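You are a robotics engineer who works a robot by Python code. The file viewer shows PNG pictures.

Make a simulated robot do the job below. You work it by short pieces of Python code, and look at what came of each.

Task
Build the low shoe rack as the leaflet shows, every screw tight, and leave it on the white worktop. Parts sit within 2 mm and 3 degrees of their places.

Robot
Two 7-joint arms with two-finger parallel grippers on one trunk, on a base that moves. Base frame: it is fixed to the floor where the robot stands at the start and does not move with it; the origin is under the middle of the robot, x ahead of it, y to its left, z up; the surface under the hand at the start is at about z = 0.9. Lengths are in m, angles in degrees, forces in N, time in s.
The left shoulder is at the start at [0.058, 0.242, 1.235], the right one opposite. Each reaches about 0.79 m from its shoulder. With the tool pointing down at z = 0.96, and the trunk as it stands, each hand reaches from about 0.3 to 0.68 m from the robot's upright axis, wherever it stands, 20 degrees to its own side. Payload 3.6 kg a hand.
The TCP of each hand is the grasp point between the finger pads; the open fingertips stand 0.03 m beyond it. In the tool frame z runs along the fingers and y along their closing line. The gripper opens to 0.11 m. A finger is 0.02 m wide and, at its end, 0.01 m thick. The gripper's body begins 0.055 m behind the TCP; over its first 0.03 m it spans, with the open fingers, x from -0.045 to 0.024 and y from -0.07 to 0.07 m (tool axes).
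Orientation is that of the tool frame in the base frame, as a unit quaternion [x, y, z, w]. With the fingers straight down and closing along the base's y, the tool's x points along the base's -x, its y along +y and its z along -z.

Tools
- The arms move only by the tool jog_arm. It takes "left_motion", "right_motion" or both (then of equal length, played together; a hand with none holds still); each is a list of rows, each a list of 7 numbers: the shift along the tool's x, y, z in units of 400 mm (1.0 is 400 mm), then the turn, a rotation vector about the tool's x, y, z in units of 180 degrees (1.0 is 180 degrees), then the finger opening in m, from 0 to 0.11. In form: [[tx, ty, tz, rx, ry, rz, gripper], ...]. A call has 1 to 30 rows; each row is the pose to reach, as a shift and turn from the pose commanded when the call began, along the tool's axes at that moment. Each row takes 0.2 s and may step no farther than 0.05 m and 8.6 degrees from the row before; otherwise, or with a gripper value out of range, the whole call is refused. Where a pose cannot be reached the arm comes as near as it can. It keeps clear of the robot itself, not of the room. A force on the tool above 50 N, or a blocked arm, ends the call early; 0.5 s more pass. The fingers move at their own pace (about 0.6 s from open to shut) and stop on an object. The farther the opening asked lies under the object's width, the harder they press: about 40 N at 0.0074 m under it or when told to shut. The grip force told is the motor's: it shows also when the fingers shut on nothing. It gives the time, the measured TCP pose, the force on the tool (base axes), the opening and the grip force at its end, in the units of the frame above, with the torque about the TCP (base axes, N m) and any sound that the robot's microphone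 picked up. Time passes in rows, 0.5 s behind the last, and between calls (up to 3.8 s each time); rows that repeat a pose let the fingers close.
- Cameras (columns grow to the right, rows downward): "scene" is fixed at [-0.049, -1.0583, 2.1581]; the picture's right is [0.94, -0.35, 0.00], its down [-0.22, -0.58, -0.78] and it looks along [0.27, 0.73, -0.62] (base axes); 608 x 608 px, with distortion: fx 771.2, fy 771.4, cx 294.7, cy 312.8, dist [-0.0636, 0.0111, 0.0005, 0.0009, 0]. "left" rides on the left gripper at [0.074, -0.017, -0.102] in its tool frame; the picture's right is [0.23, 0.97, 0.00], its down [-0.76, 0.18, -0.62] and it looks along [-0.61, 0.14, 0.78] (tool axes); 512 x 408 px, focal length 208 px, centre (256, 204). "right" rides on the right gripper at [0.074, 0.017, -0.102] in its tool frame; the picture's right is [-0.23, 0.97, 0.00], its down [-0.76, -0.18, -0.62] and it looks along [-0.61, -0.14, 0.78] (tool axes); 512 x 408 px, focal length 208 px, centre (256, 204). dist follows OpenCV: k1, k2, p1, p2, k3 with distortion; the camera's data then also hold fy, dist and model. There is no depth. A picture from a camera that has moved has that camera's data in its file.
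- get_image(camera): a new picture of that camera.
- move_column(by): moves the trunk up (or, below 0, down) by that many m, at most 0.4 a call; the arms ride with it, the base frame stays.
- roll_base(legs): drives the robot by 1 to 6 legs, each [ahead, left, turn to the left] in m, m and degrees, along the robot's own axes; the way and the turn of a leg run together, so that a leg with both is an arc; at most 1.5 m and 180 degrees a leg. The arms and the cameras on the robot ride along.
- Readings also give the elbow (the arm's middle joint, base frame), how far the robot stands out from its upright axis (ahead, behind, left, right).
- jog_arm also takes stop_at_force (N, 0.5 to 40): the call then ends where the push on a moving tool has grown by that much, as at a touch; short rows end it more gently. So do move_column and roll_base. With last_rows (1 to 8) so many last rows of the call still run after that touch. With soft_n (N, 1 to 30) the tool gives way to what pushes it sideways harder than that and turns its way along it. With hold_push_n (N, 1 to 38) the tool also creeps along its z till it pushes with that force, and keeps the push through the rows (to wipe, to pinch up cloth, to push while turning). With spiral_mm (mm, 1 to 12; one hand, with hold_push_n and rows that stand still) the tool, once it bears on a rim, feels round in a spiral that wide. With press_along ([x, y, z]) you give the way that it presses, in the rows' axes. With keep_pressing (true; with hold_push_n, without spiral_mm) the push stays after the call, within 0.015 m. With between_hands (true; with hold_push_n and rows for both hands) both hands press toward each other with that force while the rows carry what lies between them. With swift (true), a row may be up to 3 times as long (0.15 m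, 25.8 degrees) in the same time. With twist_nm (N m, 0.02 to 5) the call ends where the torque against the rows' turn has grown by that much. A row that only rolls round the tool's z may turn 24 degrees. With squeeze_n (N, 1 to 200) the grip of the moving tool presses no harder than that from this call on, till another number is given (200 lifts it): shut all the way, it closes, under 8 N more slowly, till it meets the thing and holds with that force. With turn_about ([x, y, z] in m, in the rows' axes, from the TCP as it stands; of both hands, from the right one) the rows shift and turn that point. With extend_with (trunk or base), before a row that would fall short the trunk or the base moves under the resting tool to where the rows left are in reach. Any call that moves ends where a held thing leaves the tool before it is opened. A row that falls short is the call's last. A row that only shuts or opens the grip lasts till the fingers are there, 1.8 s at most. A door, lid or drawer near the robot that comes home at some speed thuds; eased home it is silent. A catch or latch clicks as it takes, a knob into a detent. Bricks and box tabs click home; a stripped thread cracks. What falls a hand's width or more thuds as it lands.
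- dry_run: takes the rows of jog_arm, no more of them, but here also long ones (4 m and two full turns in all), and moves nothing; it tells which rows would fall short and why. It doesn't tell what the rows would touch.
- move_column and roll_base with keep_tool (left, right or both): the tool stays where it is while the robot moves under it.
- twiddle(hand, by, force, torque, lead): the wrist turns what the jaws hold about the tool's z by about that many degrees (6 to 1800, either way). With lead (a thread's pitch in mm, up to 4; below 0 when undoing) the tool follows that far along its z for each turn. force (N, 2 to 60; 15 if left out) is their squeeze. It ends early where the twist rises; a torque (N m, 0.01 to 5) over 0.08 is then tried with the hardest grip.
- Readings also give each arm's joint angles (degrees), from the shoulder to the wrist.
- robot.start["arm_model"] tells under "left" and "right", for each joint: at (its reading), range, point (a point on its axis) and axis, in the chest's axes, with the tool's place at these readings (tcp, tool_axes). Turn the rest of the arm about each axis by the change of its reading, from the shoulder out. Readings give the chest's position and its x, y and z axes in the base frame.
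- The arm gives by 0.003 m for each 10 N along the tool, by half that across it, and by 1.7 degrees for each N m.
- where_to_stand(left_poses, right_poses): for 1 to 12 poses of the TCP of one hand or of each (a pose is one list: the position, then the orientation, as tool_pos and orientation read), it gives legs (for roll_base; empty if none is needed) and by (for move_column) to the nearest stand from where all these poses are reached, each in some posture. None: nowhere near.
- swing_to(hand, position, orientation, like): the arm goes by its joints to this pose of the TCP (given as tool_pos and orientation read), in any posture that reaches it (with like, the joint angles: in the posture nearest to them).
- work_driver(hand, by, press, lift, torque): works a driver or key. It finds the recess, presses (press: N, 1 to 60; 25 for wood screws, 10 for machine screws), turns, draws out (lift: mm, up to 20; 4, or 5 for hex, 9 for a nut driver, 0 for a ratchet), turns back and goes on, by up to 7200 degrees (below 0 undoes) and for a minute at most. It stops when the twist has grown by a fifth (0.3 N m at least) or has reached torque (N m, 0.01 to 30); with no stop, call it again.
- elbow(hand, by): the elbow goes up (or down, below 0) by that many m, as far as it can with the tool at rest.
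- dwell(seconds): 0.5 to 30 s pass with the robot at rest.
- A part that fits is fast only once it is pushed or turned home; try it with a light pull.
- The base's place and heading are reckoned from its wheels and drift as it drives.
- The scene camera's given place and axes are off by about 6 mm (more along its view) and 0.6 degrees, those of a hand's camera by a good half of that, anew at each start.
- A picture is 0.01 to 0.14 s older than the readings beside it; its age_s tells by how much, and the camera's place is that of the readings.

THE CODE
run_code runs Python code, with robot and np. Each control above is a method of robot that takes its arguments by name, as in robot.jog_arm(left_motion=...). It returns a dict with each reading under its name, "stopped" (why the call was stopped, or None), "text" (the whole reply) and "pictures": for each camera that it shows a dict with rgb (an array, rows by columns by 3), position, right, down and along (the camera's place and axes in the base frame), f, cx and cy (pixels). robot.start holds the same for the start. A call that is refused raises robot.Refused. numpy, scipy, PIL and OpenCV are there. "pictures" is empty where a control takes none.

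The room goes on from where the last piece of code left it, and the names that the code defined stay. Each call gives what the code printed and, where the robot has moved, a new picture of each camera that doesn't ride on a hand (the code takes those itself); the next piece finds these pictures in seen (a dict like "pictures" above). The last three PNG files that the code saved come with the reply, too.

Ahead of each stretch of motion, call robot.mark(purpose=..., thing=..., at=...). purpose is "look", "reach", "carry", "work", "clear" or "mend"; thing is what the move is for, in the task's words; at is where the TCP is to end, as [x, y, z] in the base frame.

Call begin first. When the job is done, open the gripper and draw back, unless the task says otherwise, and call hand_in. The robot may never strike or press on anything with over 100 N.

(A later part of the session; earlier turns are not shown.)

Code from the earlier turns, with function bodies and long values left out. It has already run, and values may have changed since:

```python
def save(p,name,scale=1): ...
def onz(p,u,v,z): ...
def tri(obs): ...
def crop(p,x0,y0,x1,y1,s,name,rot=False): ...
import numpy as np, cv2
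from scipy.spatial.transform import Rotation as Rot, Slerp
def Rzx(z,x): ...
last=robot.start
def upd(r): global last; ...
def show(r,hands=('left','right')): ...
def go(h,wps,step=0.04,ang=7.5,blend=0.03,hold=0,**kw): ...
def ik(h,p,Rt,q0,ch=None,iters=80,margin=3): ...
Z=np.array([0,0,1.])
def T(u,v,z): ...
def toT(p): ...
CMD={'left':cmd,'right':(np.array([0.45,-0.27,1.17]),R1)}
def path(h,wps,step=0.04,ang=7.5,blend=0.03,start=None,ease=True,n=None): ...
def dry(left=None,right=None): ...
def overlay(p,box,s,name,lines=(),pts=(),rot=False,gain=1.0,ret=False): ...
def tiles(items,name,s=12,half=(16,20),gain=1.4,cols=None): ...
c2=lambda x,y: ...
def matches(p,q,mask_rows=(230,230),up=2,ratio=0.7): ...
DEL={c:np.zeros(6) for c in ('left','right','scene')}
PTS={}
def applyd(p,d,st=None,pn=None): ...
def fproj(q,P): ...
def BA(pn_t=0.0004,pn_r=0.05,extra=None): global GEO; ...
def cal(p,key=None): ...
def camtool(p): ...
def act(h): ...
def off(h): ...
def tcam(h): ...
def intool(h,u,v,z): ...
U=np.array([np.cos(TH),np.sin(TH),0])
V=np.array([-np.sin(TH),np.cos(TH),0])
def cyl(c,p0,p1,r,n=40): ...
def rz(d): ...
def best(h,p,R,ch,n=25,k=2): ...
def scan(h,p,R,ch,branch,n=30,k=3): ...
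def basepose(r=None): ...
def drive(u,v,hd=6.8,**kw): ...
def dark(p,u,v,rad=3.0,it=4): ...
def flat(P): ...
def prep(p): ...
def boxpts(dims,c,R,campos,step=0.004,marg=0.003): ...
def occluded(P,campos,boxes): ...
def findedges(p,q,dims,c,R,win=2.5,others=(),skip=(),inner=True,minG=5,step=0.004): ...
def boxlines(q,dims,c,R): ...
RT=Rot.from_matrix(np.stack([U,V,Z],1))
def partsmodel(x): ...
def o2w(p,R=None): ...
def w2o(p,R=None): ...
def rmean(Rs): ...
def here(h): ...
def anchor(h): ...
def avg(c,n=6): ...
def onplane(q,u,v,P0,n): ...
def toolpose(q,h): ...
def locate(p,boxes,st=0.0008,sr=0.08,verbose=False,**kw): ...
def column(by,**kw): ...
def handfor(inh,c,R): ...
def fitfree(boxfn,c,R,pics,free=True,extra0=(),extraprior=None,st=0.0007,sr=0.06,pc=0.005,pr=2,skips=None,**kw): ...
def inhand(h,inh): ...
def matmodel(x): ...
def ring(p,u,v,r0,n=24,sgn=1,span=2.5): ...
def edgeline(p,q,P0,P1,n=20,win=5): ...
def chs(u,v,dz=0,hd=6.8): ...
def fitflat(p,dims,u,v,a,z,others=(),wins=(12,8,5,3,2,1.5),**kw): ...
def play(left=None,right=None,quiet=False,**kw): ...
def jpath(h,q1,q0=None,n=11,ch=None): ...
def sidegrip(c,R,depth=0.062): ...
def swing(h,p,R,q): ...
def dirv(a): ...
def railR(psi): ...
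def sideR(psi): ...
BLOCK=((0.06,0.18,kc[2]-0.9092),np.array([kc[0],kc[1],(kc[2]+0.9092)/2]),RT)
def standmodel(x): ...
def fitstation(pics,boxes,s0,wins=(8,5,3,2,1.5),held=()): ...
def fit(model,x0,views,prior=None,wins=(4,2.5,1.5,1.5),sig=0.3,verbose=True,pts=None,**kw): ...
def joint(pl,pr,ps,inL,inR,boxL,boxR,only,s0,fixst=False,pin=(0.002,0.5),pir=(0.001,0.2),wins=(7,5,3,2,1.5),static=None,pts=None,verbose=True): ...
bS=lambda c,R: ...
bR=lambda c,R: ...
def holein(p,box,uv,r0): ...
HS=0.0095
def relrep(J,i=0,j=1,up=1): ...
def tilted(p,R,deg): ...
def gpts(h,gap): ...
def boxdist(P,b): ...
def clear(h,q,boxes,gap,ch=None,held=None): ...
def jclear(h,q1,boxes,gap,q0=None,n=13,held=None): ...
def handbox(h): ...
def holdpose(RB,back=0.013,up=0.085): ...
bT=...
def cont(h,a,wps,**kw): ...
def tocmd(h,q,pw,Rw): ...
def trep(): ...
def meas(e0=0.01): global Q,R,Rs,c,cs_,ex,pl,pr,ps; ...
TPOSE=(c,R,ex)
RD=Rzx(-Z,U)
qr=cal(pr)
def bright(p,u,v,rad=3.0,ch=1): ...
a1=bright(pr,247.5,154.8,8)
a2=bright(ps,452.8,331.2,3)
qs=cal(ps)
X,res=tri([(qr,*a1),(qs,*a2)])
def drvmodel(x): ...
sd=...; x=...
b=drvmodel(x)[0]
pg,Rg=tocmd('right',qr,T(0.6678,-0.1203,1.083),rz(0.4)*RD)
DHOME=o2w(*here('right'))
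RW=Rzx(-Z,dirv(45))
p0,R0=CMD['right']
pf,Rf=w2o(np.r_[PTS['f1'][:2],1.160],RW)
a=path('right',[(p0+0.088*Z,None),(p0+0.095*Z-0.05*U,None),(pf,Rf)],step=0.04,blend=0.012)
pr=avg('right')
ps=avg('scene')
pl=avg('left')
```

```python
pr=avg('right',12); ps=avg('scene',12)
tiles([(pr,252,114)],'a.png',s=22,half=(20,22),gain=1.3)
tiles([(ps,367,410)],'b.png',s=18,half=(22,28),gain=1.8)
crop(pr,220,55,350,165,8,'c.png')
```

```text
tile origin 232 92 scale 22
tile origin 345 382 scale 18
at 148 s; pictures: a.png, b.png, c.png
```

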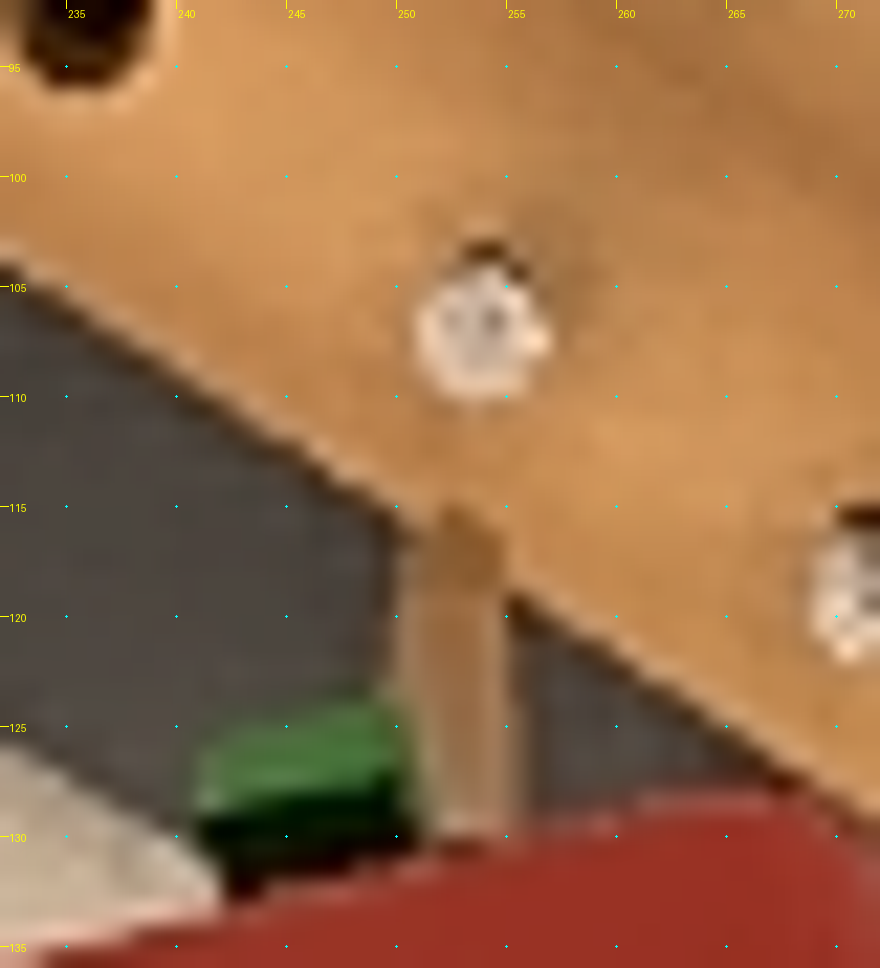

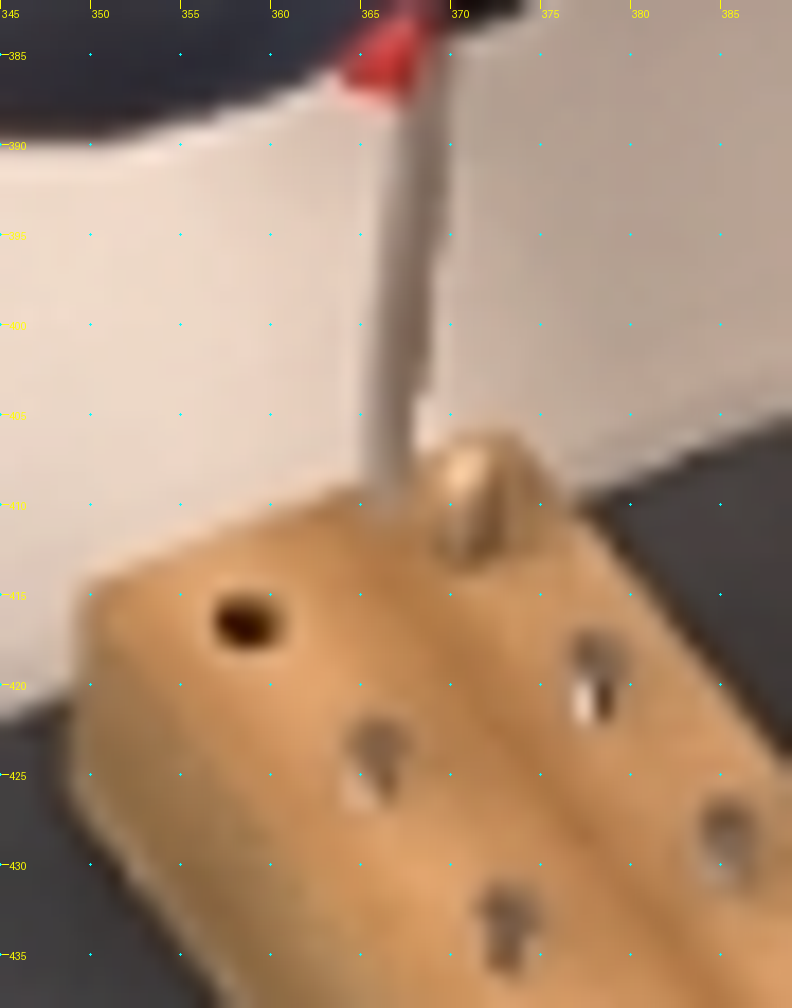

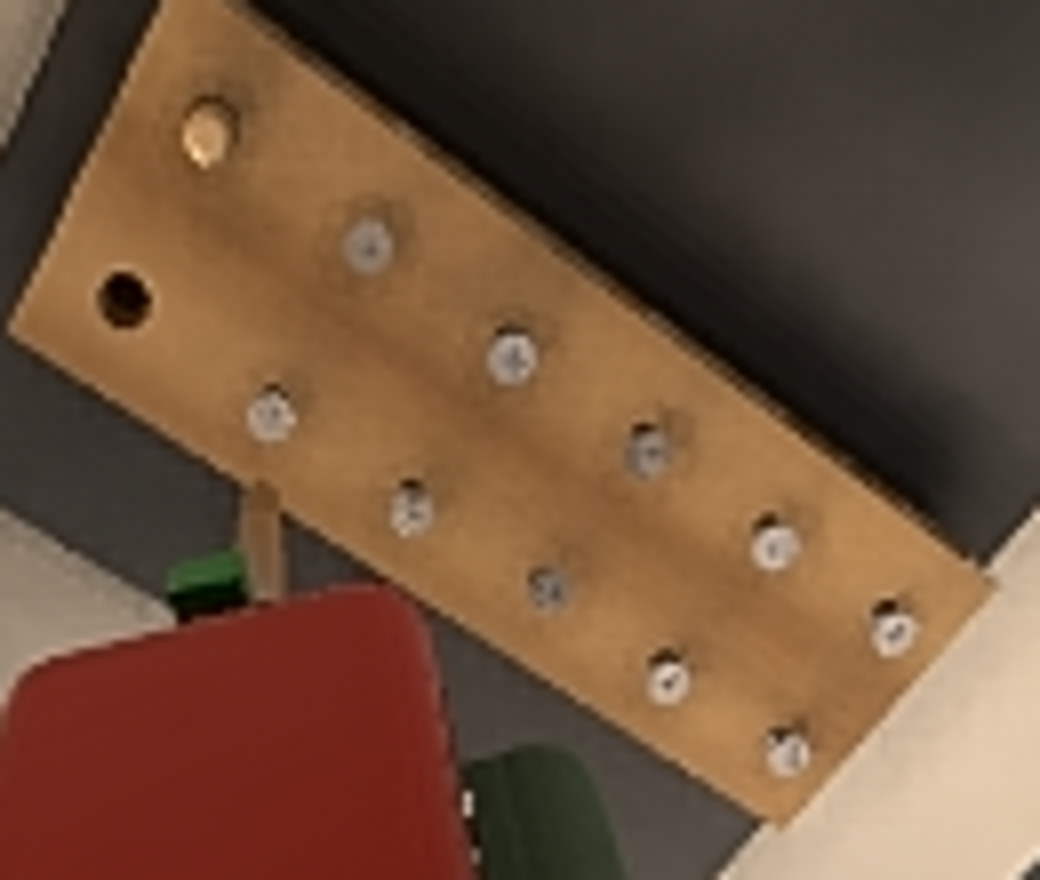

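```python
def locs(p,boxes,st=0.002,sr=0.02):
    camf=lambda x: applyd(p,DEL['scene'],None,x)
    x,sd=fit(lambda x:boxes,np.zeros(6),[(p,camf)],prior=lambda x:np.r_[x[:3]/st,x[3:]/np.radians(sr)],verbose=True,wins=(2,1.5))
    print('  scene fix',x[:3]*1000); return camf(x)
qr=locate(pr,[BLOCK],st=0.0015,verbose=True); qs=locs(ps,[BLOCK])
X,res=tri([(qr,252.4,115.3),(qs,366.2,410.8)]); pt,Rt_=toolpose(qr,'right'); print(toT(X),res,'tip in tool',Rt_.inv().apply(X-pt))
print('tool',toT(pt),np.degrees((Rt_*RW.inv()).as_rotvec()))
H,res=tri([(qr,253.8,107.0),(qs,365.9,423.2)]); print('f1',toT(H),res,toT(PTS['f1']),toT(onz(qr,253.8,107.0,0.954)))
for z in (0.155,0.16,0.165,0.17): print(z,intool('right',252.4,115.3,z)*1000,intool('right',253.2,129,z-0.045)*1000)
print(fproj(qr,np.array([PTS[k] for k in ('f1','b1','f2','b2','f5','b5')])))
```

```text
view 0 box 0 e1:15:+0.02 e3:15:+0.04 e5:44:-0.14 e6:9:+0.36 e10:8:-0.68 e11:9:+0.03
  pose fix [ 1.5152 -0.9406  2.119 ] [-0.028  -0.0288  0.0147]
  view 0 box 0 e0:12:+0.68 e1:15:+0.06 e3:15:-0.17 e4:44:-0.13 e5:34:+0.27 e7:44:+0.06 e8:9:+0.03 e9:8:-0.20 e10:9:+0.26
  scene fix [-0.9784 -1.7914  0.7459]
[ 0.4706 -0.1176  0.9915] [array([-0.2,  0.1]), array([0.1, 0. ])] tip in tool [-0.0012 -0.0004  0.17  ]
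tool [ 0.4719 -0.1173  1.1615] [ 0.1257  0.059  -0.1272]
f1 [ 0.472  -0.1185  0.954 ] [array([-0.2,  0.1]), array([0.1, 0. ])] [ 0.4722 -0.1188  0.9539] [ 0.4722 -0.1186  0.954 ]
0.155 [  2.7969   0.9929 155.    ] [  1.6317   1.9841 110.    ]
0.16 [  1.4617   0.6175 160.    ] [ -0.0112   1.5529 115.    ]
0.165 [  0.1266   0.2421 165.    ] [ -1.6541   1.1218 120.    ]
0.17 [ -1.2085  -0.1333 170.    ] [ -3.2971   0.6907 125.    ]
[[253.8999 107.0072]
 [265.8041  86.1554]
 [271.2315 119.1545]
 [283.5061  99.6406]
 [318.5927 149.5079]
 [331.6535 134.1063]]
at 148 s; pictures: none, as the robot has not moved
```

```python
TIP=np.array([-0.0012,-0.0003,0.170])
def tipcmd(q,X,Rw,tip=None):
    tip=TIP if tip is None else tip
    return tocmd('right',q,np.array(X)-Rw.apply(tip),Rw)
pg,Rg=tipcmd(qr,PTS['f1']+0.006*Z,RW)
r=go('right',[(pg,Rg)],step=0.025)
pr=avg('right',8); ps=avg('scene',8); qr=locate(pr,[BLOCK],st=0.0015)
pt,Rt_=toolpose(qr,'right'); print('tip - head',toT(pt+Rt_.apply(TIP)-PTS['f1'])*1000)
tiles([(pr,252,114)],'a.png',s=22,half=(20,22),gain=1.3)
tiles([(ps,367,415)],'b.png',s=18,half=(22,28),gain=1.8)
```

```text
t 148.4 stopped: None
  right [ 0.4881 -0.0531  1.1292] [0.899 0.439 0.002 0.002] F [0.6, 0.5, -2.9] M [-0.01, 0.02, 0.01] gap 0.042 39.5 q [99.7, 61.7, -108.6, 116.8, -120.1, 93.0, -18.7]
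  | right joints allow a turn about the tool's z of: [200.0, -160.0]
right cmd [ 0.4893 -0.0548  1.1284] meas-cmd [-1.1954  1.6925  0.7843] [ 0.0199 -0.247   0.1572]
  pose fix [2.3015 0.4563 1.395 ] [ 0.0012 -0.0363  0.0248]
tip - head [ 1.5261 -1.203   6.4826]
tile origin 232 92 scale 22
tile origin 345 387 scale 18
at 148 s; pictures: scene, a.png, b.png
```

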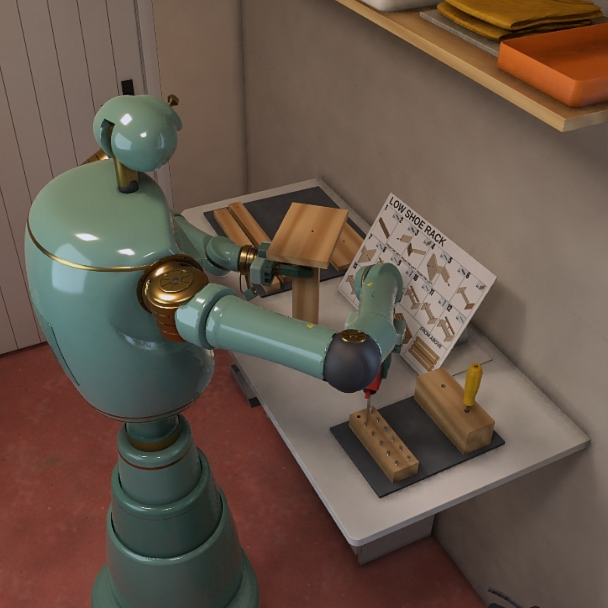

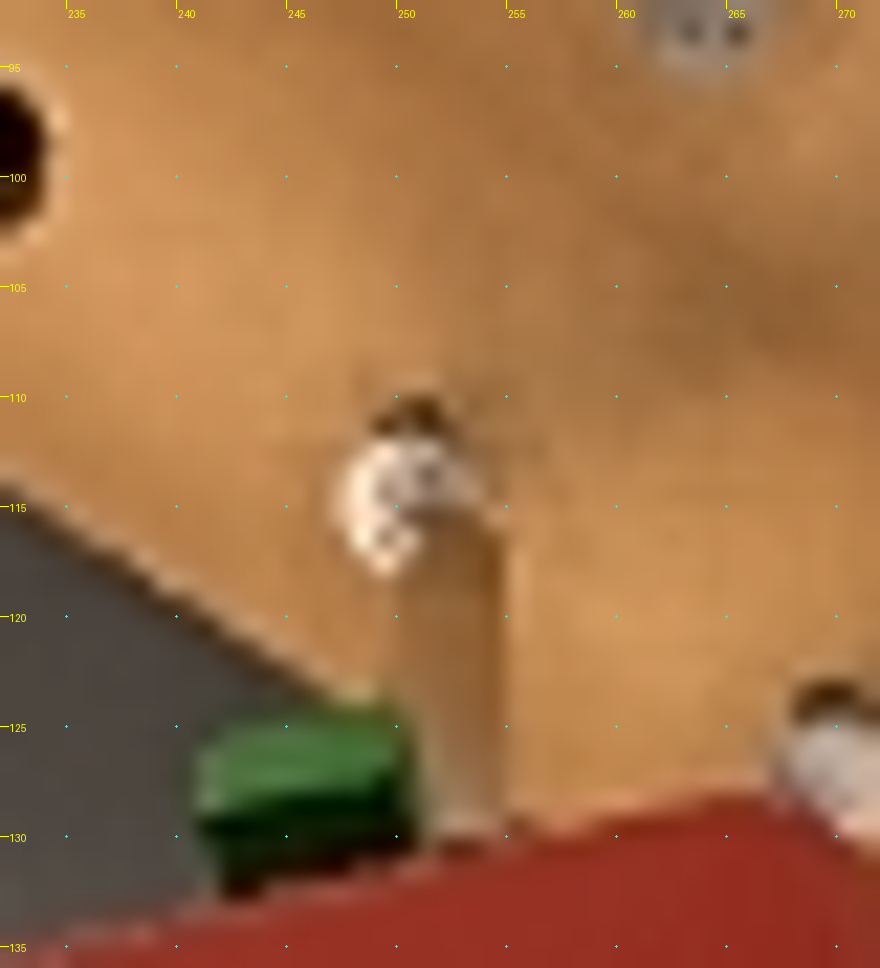

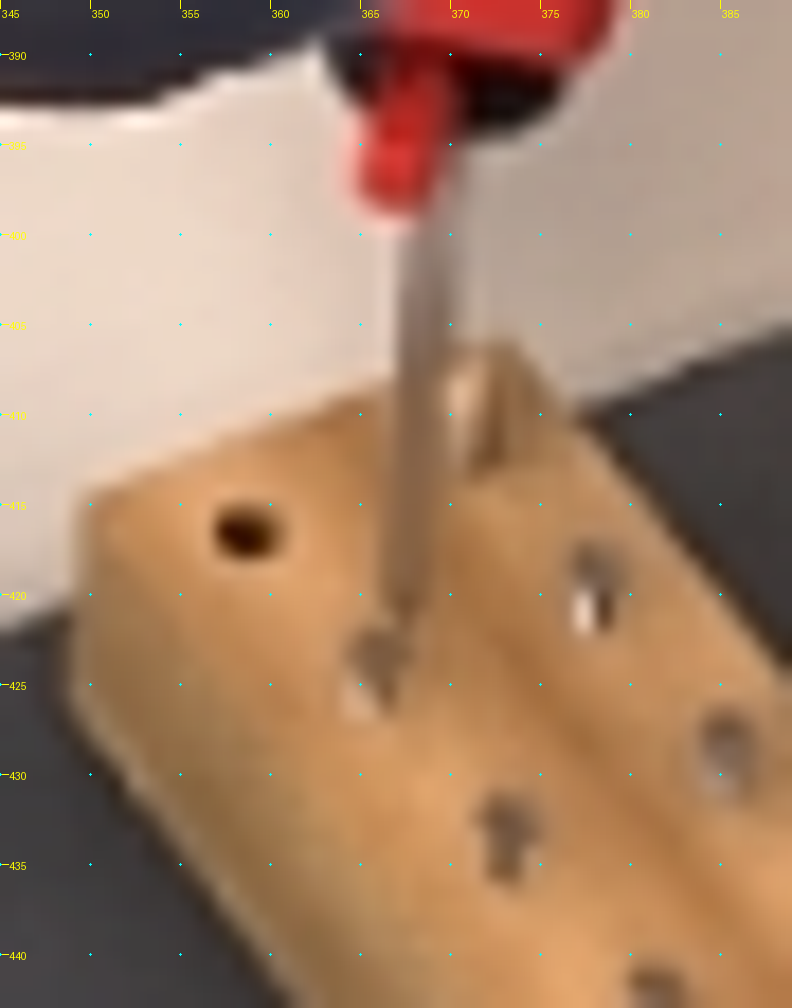

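```python
def wd(**kw):
    r=upd(robot.work_driver(hand='right',**kw)); show(r); anchor('right'); return r
d=pt+Rt_.apply(TIP)-PTS['f1']; d[2]=0.001
p0,R0=CMD['right']; r=go('right',[(p0-d,None)])
pr=avg('right',6); qr=locate(pr,[BLOCK],st=0.0015); pt,Rt_=toolpose(qr,'right'); e=toT(pt+Rt_.apply(TIP)-PTS['f1'])*1000; print('tip - head',e)
if np.hypot(*e[:2])<1.6:
    robot.mark(purpose='work',thing='screw for the first side (take it on the bit)',at=[float(x) for x in CMD['right'][0]+0.012*Z])
    r=wd(by=90,press=6,lift=20)
pr=avg('right',8); ps=avg('scene',8)
tiles([(pr,252,114)],'a.png',s=22,half=(20,22),gain=1.3)
tiles([(ps,367,415)],'b.png',s=18,half=(22,28),gain=1.8)
```

```text
t 149.1 stopped: None
  right [ 0.4868 -0.0526  1.1284] [0.899 0.439 0.002 0.002] F [0.1, -0.1, -3.6] M [0.02, -0.02, 0.02] gap 0.042 40.1 q [99.6, 61.7, -108.6, 117.0, -120.3, 92.8, -18.3]
  | right joints allow a turn about the tool's z of: [200.0, -160.0]
right cmd [ 0.4876 -0.0538  1.1274] meas-cmd [-0.8376  1.1787  0.9843] [ 0.0199 -0.247   0.1572]
  pose fix [0.8385 0.3871 1.4064] [ 0.0092 -0.011   0.0461]
tip - head [ 0.8576 -0.5468  5.701 ]
t 187.5 stopped: None
  left [0.453  0.2566 1.1585] [ 0.21   0.673 -0.211  0.677] F [-0.5, -0.9, 1.3] M [0.04, 0.02, 0.02] gap 0.0176 39.8 q [30.7, 40.4, -71.1, 128.5, -30.2, -42.2, 89.9]
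  right [ 0.4877 -0.0521  1.1427] [ 0.993 -0.122  0.     0.004] F [-0.4, 0.5, -3.7] M [-0.01, 0.01, -0.03] gap 0.042 39.9 q [93.3, 62.4, -98.0, 116.9, -124.1, 101.2, 43.8]
  | turned: 0.0
tile origin 232 92 scale 22
tile origin 345 387 scale 18
at 188 s; pictures: scene, a.png, b.png
```

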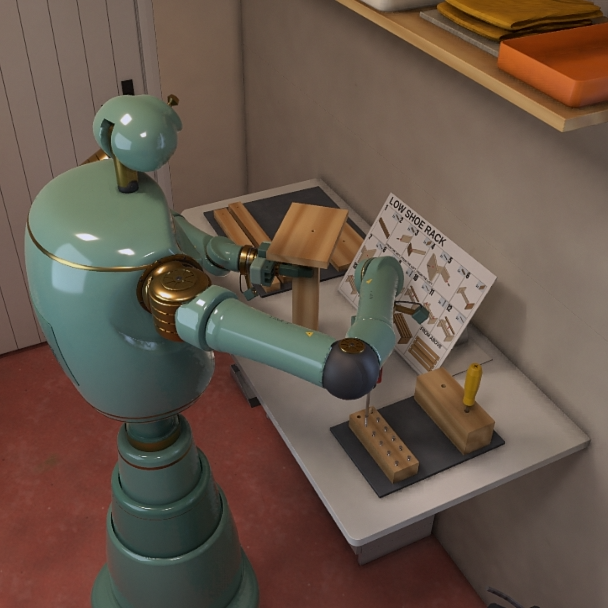

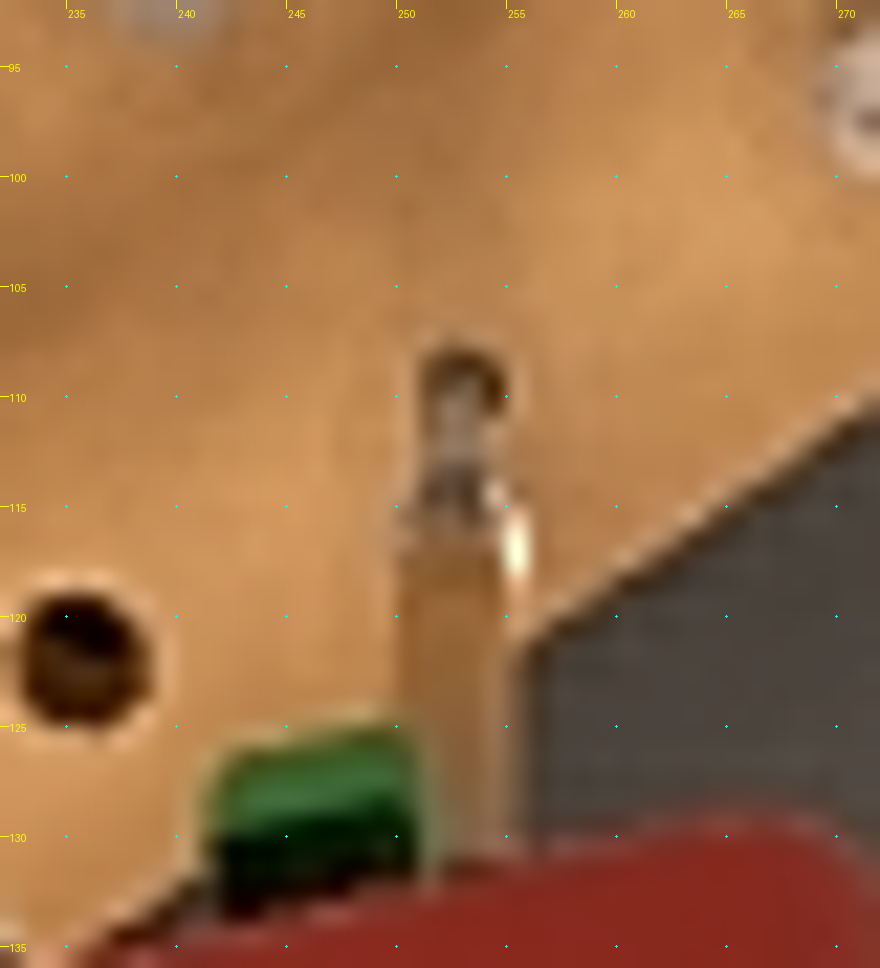

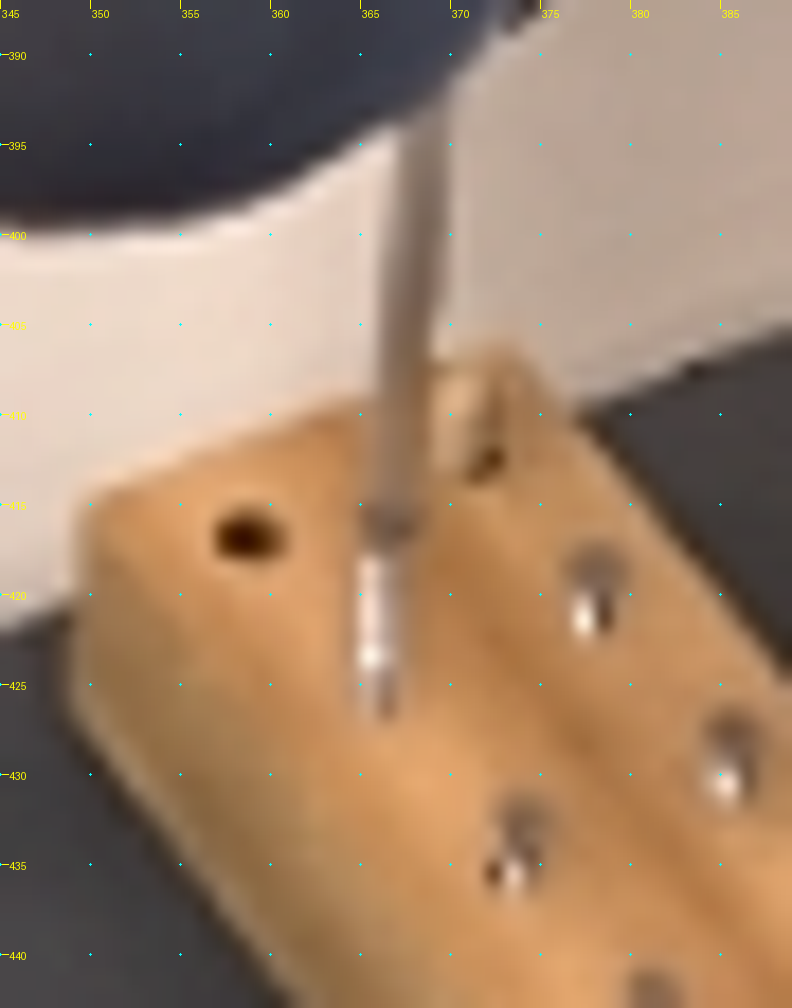

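```python
c,R,ex=TPOSE; _,cs_,Rs=bT(c,R,ex)[1]; HOLE=cs_+Rs.apply([HS,0,0.009]); print(toT(HOLE))
p0,R0=CMD['right']; yaw=np.degrees(np.arctan2(*toT(R0.apply([1,0,0]))[1::-1])); print(yaw)
RW=Rzx(-Z,dirv(yaw))
ph,Rh=w2o(HOLE+0.058*Z-RW.apply(TIP),RW)
a=path('right',[(p0+0.045*Z,None),(p0+0.26*Z+0.02*V,Rh),(ph-0.17*V+0.012*Z-0.01*U,Rh),(ph+0.006*Z-0.03*V,Rh),(ph,Rh)],step=0.04,blend=0.02)
print(len(a)); dry(right=a)
SHELF=((0.4,2.0,0.03),T(0.77,0.3,1.731),RT)
held=np.array([[0,0,z] for z in (0.1,0.17,0.215)])
q=last['right_joint angles']
for p_,R_,g in a:
    q,e=ik('right',p_,R_,q); print(np.round(toT(o2w(p_)),3),np.round(q),round(e,4),np.round(clear('right',q,bT(c,R,ex)+[SHELF],0.042,held=held),3))
```

```text
[0.4942 0.1745 1.2627]
-20.87599811280502
16
every row is in reach
[ 0.473 -0.117  1.164] [  96.   63.  -97.  117. -123.  104.   42.] 0.0 [0.198 0.095 0.315]
[ 0.473 -0.116  1.202] [ 101.   62.  -96.  117. -121.  110.   40.] 0.0 [0.198 0.094 0.278]
[ 0.473 -0.112  1.241] [ 106.   61.  -95.  116. -119.  115.   37.] 0.0 [0.2   0.096 0.242]
[ 0.473 -0.109  1.279] [ 111.   60.  -94.  114. -118.  121.   34.] 0.0 [0.21  0.112 0.206]
[ 0.473 -0.105  1.317] [ 116.   58.  -94.  111. -116.  126.   31.] 0.0 [0.226 0.134 0.171]
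[ 0.473 -0.102  1.355] [ 121.   56.  -94.  108. -116.  132.   27.] 0.0 [0.243 0.143 0.137]
[ 0.473 -0.097  1.393] [ 127.   53.  -95.  103. -115.  137.   22.] 0.0 [0.253 0.158 0.105]
[ 0.475 -0.077  1.423] [ 130.   48.  -95.   98. -115.  140.   21.] 0.0 [0.237 0.137 0.08 ]
[ 0.479 -0.05   1.45 ] [ 132.   42.  -94.   93. -114.  142.   21.] 0.0 [0.209 0.11  0.059]
[ 0.482 -0.023  1.476] [ 134.   36.  -95.   87. -113.  145.   19.] 0.0001 [0.183 0.084 0.041]
[0.485 0.006 1.499] [ 136.   30.  -95.   80. -113.  147.   18.] 0.0001 [0.158 0.061 0.029]
[0.488 0.043 1.501] [ 135.   24.  -93.   77. -112.  146.   21.] 0.0001 [0.123 0.036 0.026]
[0.491 0.081 1.499] [ 133.   18.  -91.   73. -112.  145.   24.] 0.0001 [0.088 0.022 0.024]
[0.493 0.119 1.498] [ 132.   12.  -90.   68. -112.  144.   26.] 0.0001 [0.055 0.02  0.022]
[0.495 0.157 1.494] [ 131.    5.  -89.   62. -112.  144.   27.] 0.0001 [0.035 0.016 0.021]
[0.495 0.174 1.491] [ 131.    2.  -89.   60. -112.  143.   28.] 0.0 [0.031 0.013 0.023]
at 188 s; pictures: scene
```

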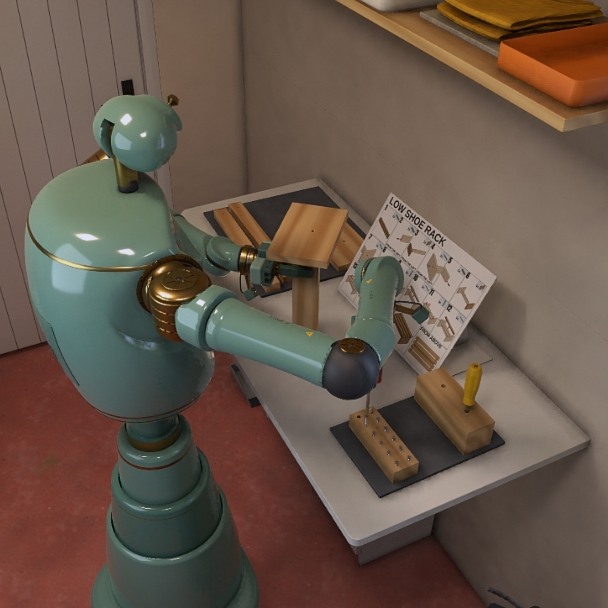

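```python
robot.mark(purpose='carry',thing='screw for the first side',at=[float(x) for x in ph])
r=play(right=a); show(last,['left'])
pr=avg('right',10); ps=avg('scene',10); pl=avg('left')
save(pr,'r.png',2)
tiles([(pr,252,112)],'a.png',s=20,half=(20,24),gain=1.2)
u_,v_=fproj(cal(ps),np.array([HOLE]))[0]
tiles([(ps,u_,v_-20)],'b.png',s=14,half=(24,34),gain=1.5)
```

```text
t 191.3 stopped: None
  right [0.4754 0.2381 1.4914] [ 0.992 -0.123  0.001  0.001] F [-0.4, -0.4, -2.9] M [0.0, -0.05, -0.01] gap 0.042 39.9 q [131.6, 2.7, -89.7, 60.2, -111.2, 142.6, 28.5]
  | right joints allow a turn about the tool's z of: [150.0, -200.0]
right cmd [0.4761 0.2392 1.4907] meas-cmd [-0.704  -1.0778  0.6737] [-0.1278 -0.0997 -0.0306]
t 191.3 stopped: None
  left [0.453  0.2566 1.1585] [ 0.211  0.674 -0.212  0.676] F [0.0, -0.7, 0.8] M [-0.01, 0.01, 0.02] gap 0.0176 40.7 q [30.6, 40.4, -71.1, 128.5, -30.3, -42.2, 89.9]
  | right joints allow a turn about the tool's z of: [150.0, -200.0]
tile origin 232 88 scale 20
tile origin 288 176 scale 14
at 191 s; pictures: scene, r.png, a.png, b.png
```

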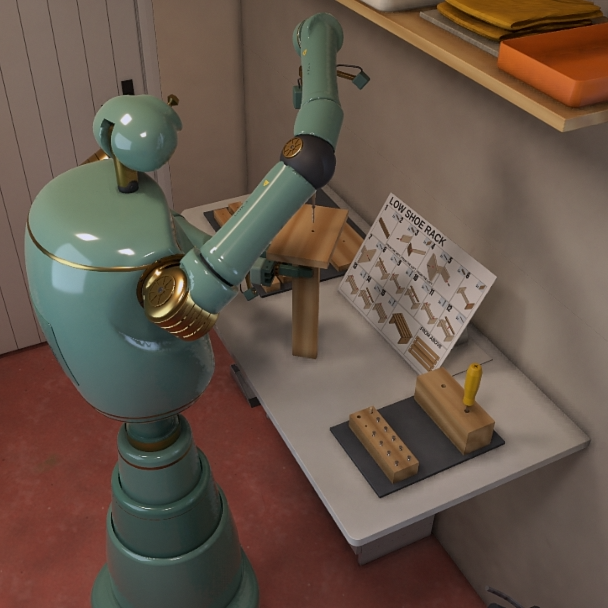

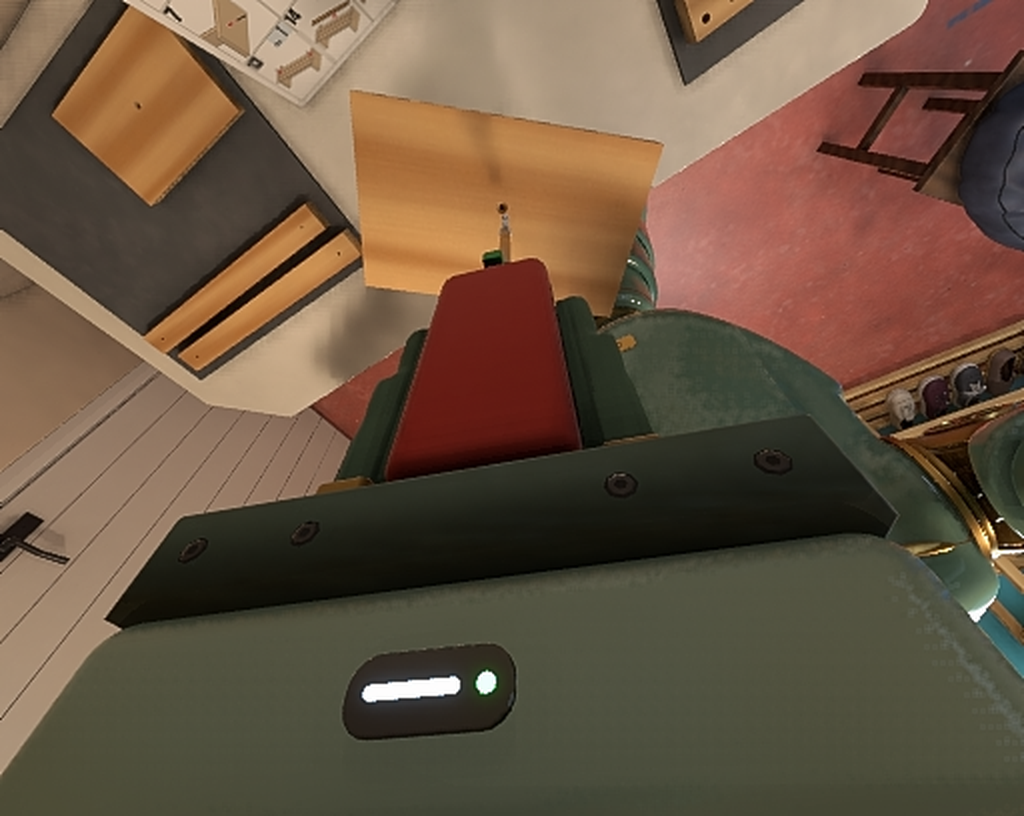

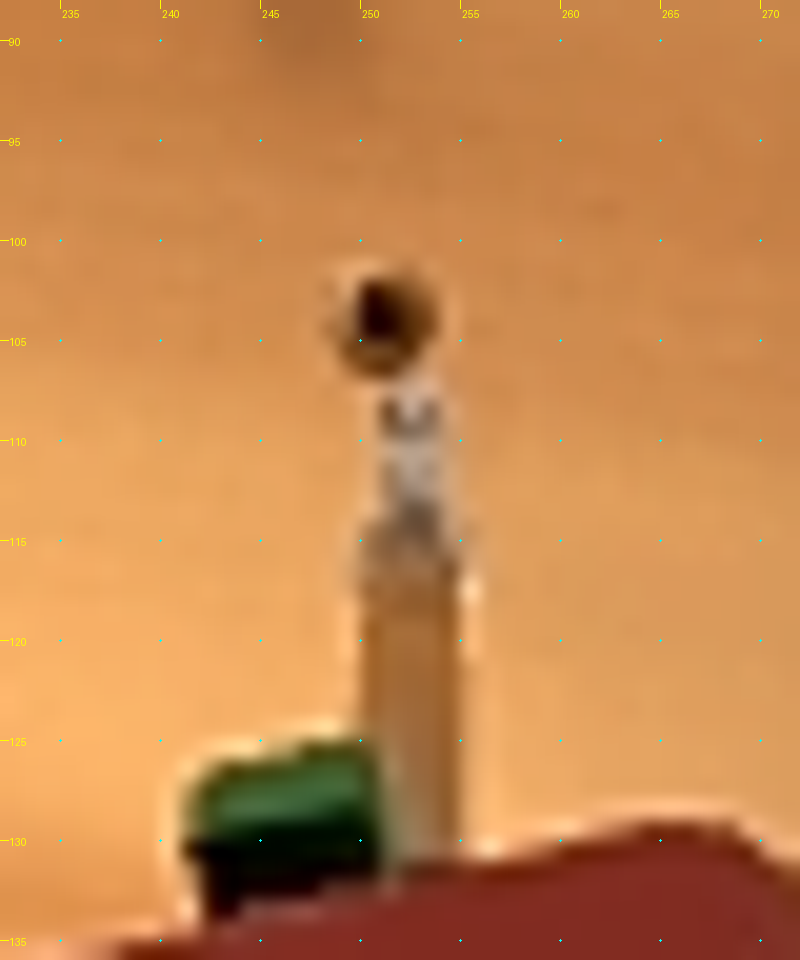

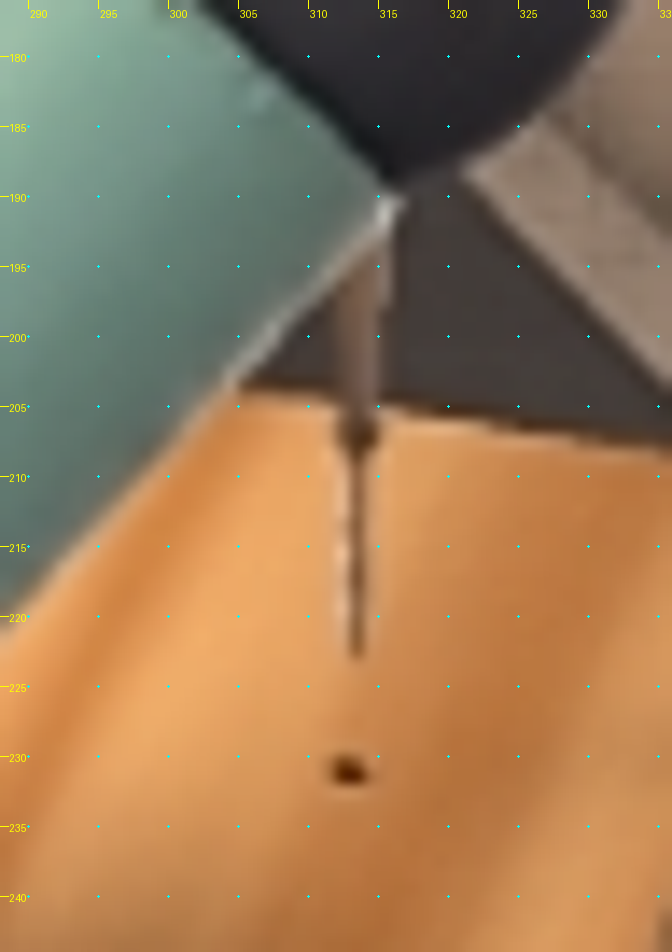

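```python
c,R,ex,Q=fitfree(bT,c,R,[(pl,[0,1]),(pr,[1]),(ps,[0,1])],extra0=ex,extraprior=[0.05],wins=(4,3,2,1.5),st=0.001)
trep(); _,cs_,Rs=bT(c,R,ex)[1]; HOLE=cs_+Rs.apply([HS,0,0.009])
qr,qs=Q[1],Q[2]
print('hole model px',fproj(qr,HOLE[None]),fproj(qs,HOLE[None]))
pt,Rt_=toolpose(qr,'right')
Hh,res=tri([(qr,251.1,104.2),(qs,312.7,230.7)]); print('hole',toT(Hh),toT(HOLE),res)
Xt,res=tri([(qr,252.5,106.6),(qs,313.0,223.4)]); print('screw tip',toT(Xt),res,Rt_.inv().apply(Xt-pt))
Xh,res=tri([(qr,252.6,116.5),(qs,313.4,206.6)]); print('screw head',toT(Xh),res,Rt_.inv().apply(Xh-pt),np.linalg.norm(Xh-Xt))
print('tool',toT(pt),np.degrees((Rt_*RW.inv()).as_rotvec()),'side normal',np.degrees(toT(Rs.apply([0,0,1]))[:2]),'tool -z',np.degrees(toT(Rt_.apply([0,0,-1]))[:2]))
print('tip-hole',toT(Xt-Hh)*1000)
```

```text
view 0 box 0 e4:17:-0.02 e5:17:+0.98 e7:22:+0.01
  view 0 box 1 e0:9:-0.02 e2:10:+0.30 e6:15:-0.12
  view 1 box 1 e1:16:+0.12 e3:32:-0.11 e5:19:+0.11 e10:4:-0.01 e11:4:-0.05
  view 2 box 0 e1:15:-0.01 e5:56:-0.11 e10:4:-0.01
  view 2 box 1 e0:9:+0.15 e1:30:+0.08 e3:24:-0.20 e6:16:-0.02 e10:1:-0.03 e11:4:+1.30
 shift(uvz) [ 0.0887 -0.9038 -1.5775] rot [-0.2669  0.011  -0.3387] extra [-0.0163] sd [0.77 0.72 0.74] [0.07 0.09 0.18]
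   pn [-0.09  0.01 -0.33] [-0.016  0.012  0.005]
   pn [0.33 0.27 0.54] [ 0.003 -0.008 -0.002]
   pn [-1.   -0.97 -0.6 ] [-0.001  0.003  0.002]
axis [-0.1296  0.1133] psi -41.11883266773557 twist [-0.9349] [0.4837 0.1843 1.0717]
by left [0.4843 0.1848 1.0719] [-0.3052 -0.0189] -41.065620337268996
hole model px [[250.8016 104.1996]] [[313.0235 230.9046]]
hole [0.4938 0.1743 1.2618] [0.4943 0.1745 1.2612] [array([-0. ,  0.3]), array([0.2, 0.1])]
screw tip [0.4934 0.1719 1.2816] [array([-0. ,  0.7]), array([0.4, 0.1])] [-0.0012 -0.0004  0.2092]
screw head [0.4925 0.1717 1.3235] [array([ 0., -0.]), array([-0., -0.])] [-0.0019 -0.      0.1673] 0.04194423623356958
tool [0.4941 0.171  1.4908] [ 0.0177 -0.0723 -0.0255] side normal [-0.1296  0.1133] tool -z [-0.0738 -0.009 ]
tip-hole [-0.4688 -2.4082 19.7367]
at 191 s; pictures: none, as the robot has not moved
```

```python
STIP=np.array([-0.0012,-0.0003,0.209])
p0,R0=CMD['right']; d=Hh+0.005*Z-(pt+Rt_.apply(STIP))
r=go('right',[(p0+d,None)],step=0.012)
pr=avg('right',8); ps=avg('scene',8)
qr=locate(pr,[bT(c,R,ex)[1]],st=0.0015); pt,Rt_=toolpose(qr,'right'); print('tip-hole',toT(pt+Rt_.apply(STIP)-Hh)*1000, toT(pt+Rt_.apply(STIP)-HOLE)*1000)
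tiles([(pr,252,112)],'a.png',s=20,half=(20,24),gain=1.2)
tiles([(ps,313,222)],'b.png',s=18,half=(18,24),gain=1.5)
```

```text
t 192.1 stopped: None
  right [0.4755 0.2418 1.4758] [ 0.992 -0.123  0.001  0.001] F [-0.1, -0.5, -2.7] M [0.0, -0.05, -0.01] gap 0.042 39.9 q [129.2, 3.2, -88.3, 62.9, -111.5, 140.2, 32.3]
  | right joints allow a turn about the tool's z of: [150.0, -200.0]
right cmd [0.4763 0.2417 1.4758] meas-cmd [-0.7984  0.0666  0.0073] [-0.1278 -0.0997 -0.0306]
  pose fix [-0.0962  0.0485  0.0261] [-0.0054 -0.0044 -0.0037]
tip-hole [1.4117 1.0658 3.9216] [0.9452 0.86   4.5579]
tile origin 232 88 scale 20
tile origin 295 198 scale 18
at 192 s; pictures: scene, a.png, b.png
```

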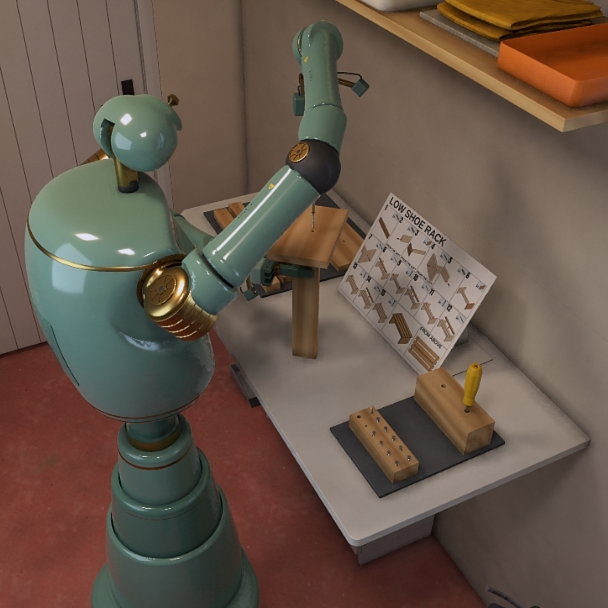

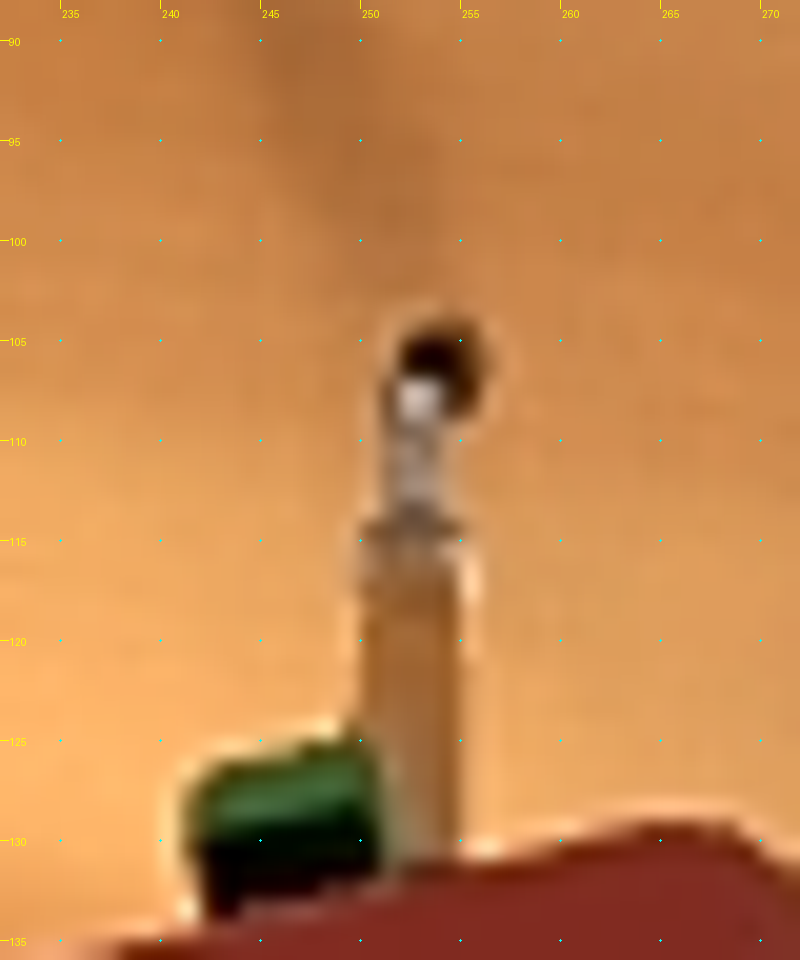

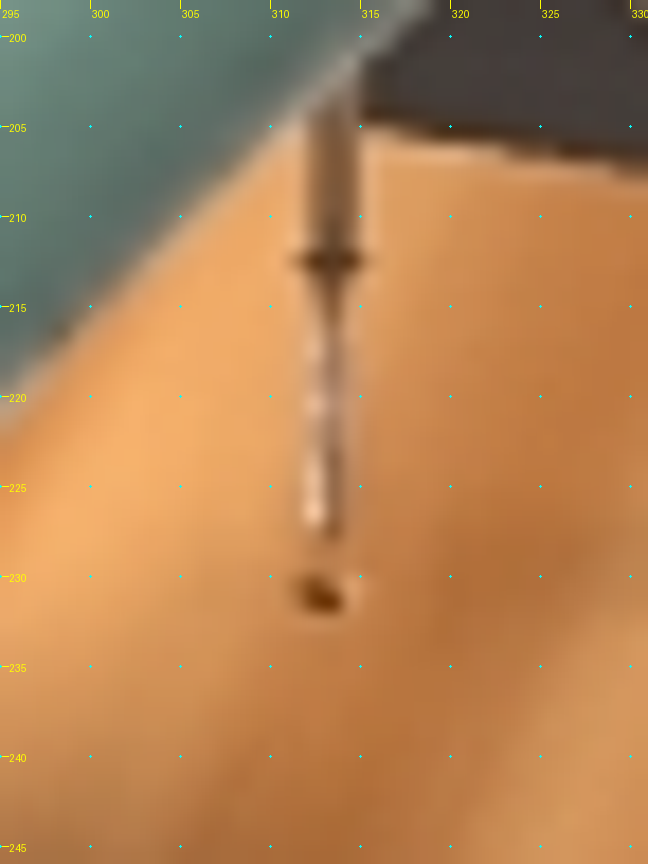

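```python
p0,R0=CMD['right']
r=go('right',[(p0+T(-0.0006,-0.0013,0),None)])
robot.mark(purpose='work',thing='screw through the first side into the rail',at=[float(x) for x in CMD['right'][0]-0.046*Z])
pre=here('right')
r=wd(by=7200,press=25,lift=12)
print(r['text'])
print('moved',(here('right')[0]-pre[0])*1000)
pr=avg('right',8); ps=avg('scene',8)
tiles([(pr,252,112)],'a.png',s=20,half=(20,24),gain=1.2)
tiles([(ps,313,222)],'b.png',s=18,half=(18,24),gain=1.5)
```

```text
t 192.7 stopped: None
  right [0.476  0.2391 1.4749] [ 0.992 -0.123  0.001  0.001] F [-0.5, 0.4, -3.0] M [0.01, 0.0, 0.0] gap 0.042 40.0 q [129.1, 3.6, -88.2, 63.4, -111.5, 140.2, 32.4]
  | right joints allow a turn about the tool's z of: [150.0, -200.0]
right cmd [0.4759 0.2404 1.4758] meas-cmd [ 0.1434 -1.2715 -0.8927] [-0.1278 -0.0997 -0.0306]
t 226.5 stopped: the bit climbs out: the screw is home, or wants a harder push
  left [0.4524 0.2566 1.1591] [ 0.211  0.675 -0.212  0.675] F [-0.3, -1.3, 2.0] M [-0.11, -0.16, -0.06] gap 0.0176 39.7 q [30.8, 40.4, -71.2, 128.5, -29.9, -42.2, 89.7]
  right [0.4754 0.238  1.4329] [ 0.994 -0.112  0.008 -0.005] F [-0.2, 1.7, -3.1] M [0.12, 0.02, 0.01] gap 0.042 40.0 q [123.1, 7.2, -85.3, 74.0, -111.6, 133.0, 42.0]
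  | turned: 0.0
  | stopped: the bit climbs out: the screw is home, or wants a harder push
time: 226.5
left_tool_pos: [0.4524, 0.2566, 1.1591]
left_orientation: [0.211, 0.675, -0.212, 0.675]
left_wrist_force: [-0.3, -1.3, 2.0]
left_moment: [-0.11, -0.16, -0.06]
left_finger_gap: 0.0176
left_finger_force: 39.7
left_joint angles: [30.8, 40.4, -71.2, 128.5, -29.9, -42.2, 89.7]
left_elbow: [0.1801, 0.6285, 1.1469]
right_tool_pos: [0.4754, 0.238, 1.4329]
right_orientation: [0.994, -0.112, 0.008, -0.005]
right_wrist_force: [-0.2, 1.7, -3.1]
right_moment: [0.12, 0.02, 0.01]
right_finger_gap: 0.042
right_finger_force: 40.0
right_joint angles: [123.1, 7.2, -85.3, 74.0, -111.6, 133.0, 42.0]
right_elbow: [0.3908, -0.0239, 1.5316]
trunk travel left (down, up): [-0.481, 0.282]
robot x, y, heading: [0.0627, 0.1904, 6.5]
stands out: [0.5, 0.287, 0.493, 0.317]
chest position: [0.0795, 0.1941, 1.3673]
chest axes: [[0.9932, 0.1115, -0.0346], [-0.1116, 0.9938, -0.0001], [0.0344, 0.0039, 0.9994]]
turned: 0.0
stopped: the bit climbs out: the screw is home, or wants a harder push
moved [ -1.4894  -0.6274 -42.1735]
tile origin 232 88 scale 20
tile origin 295 198 scale 18
at 227 s; pictures: scene, a.png, b.png
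```

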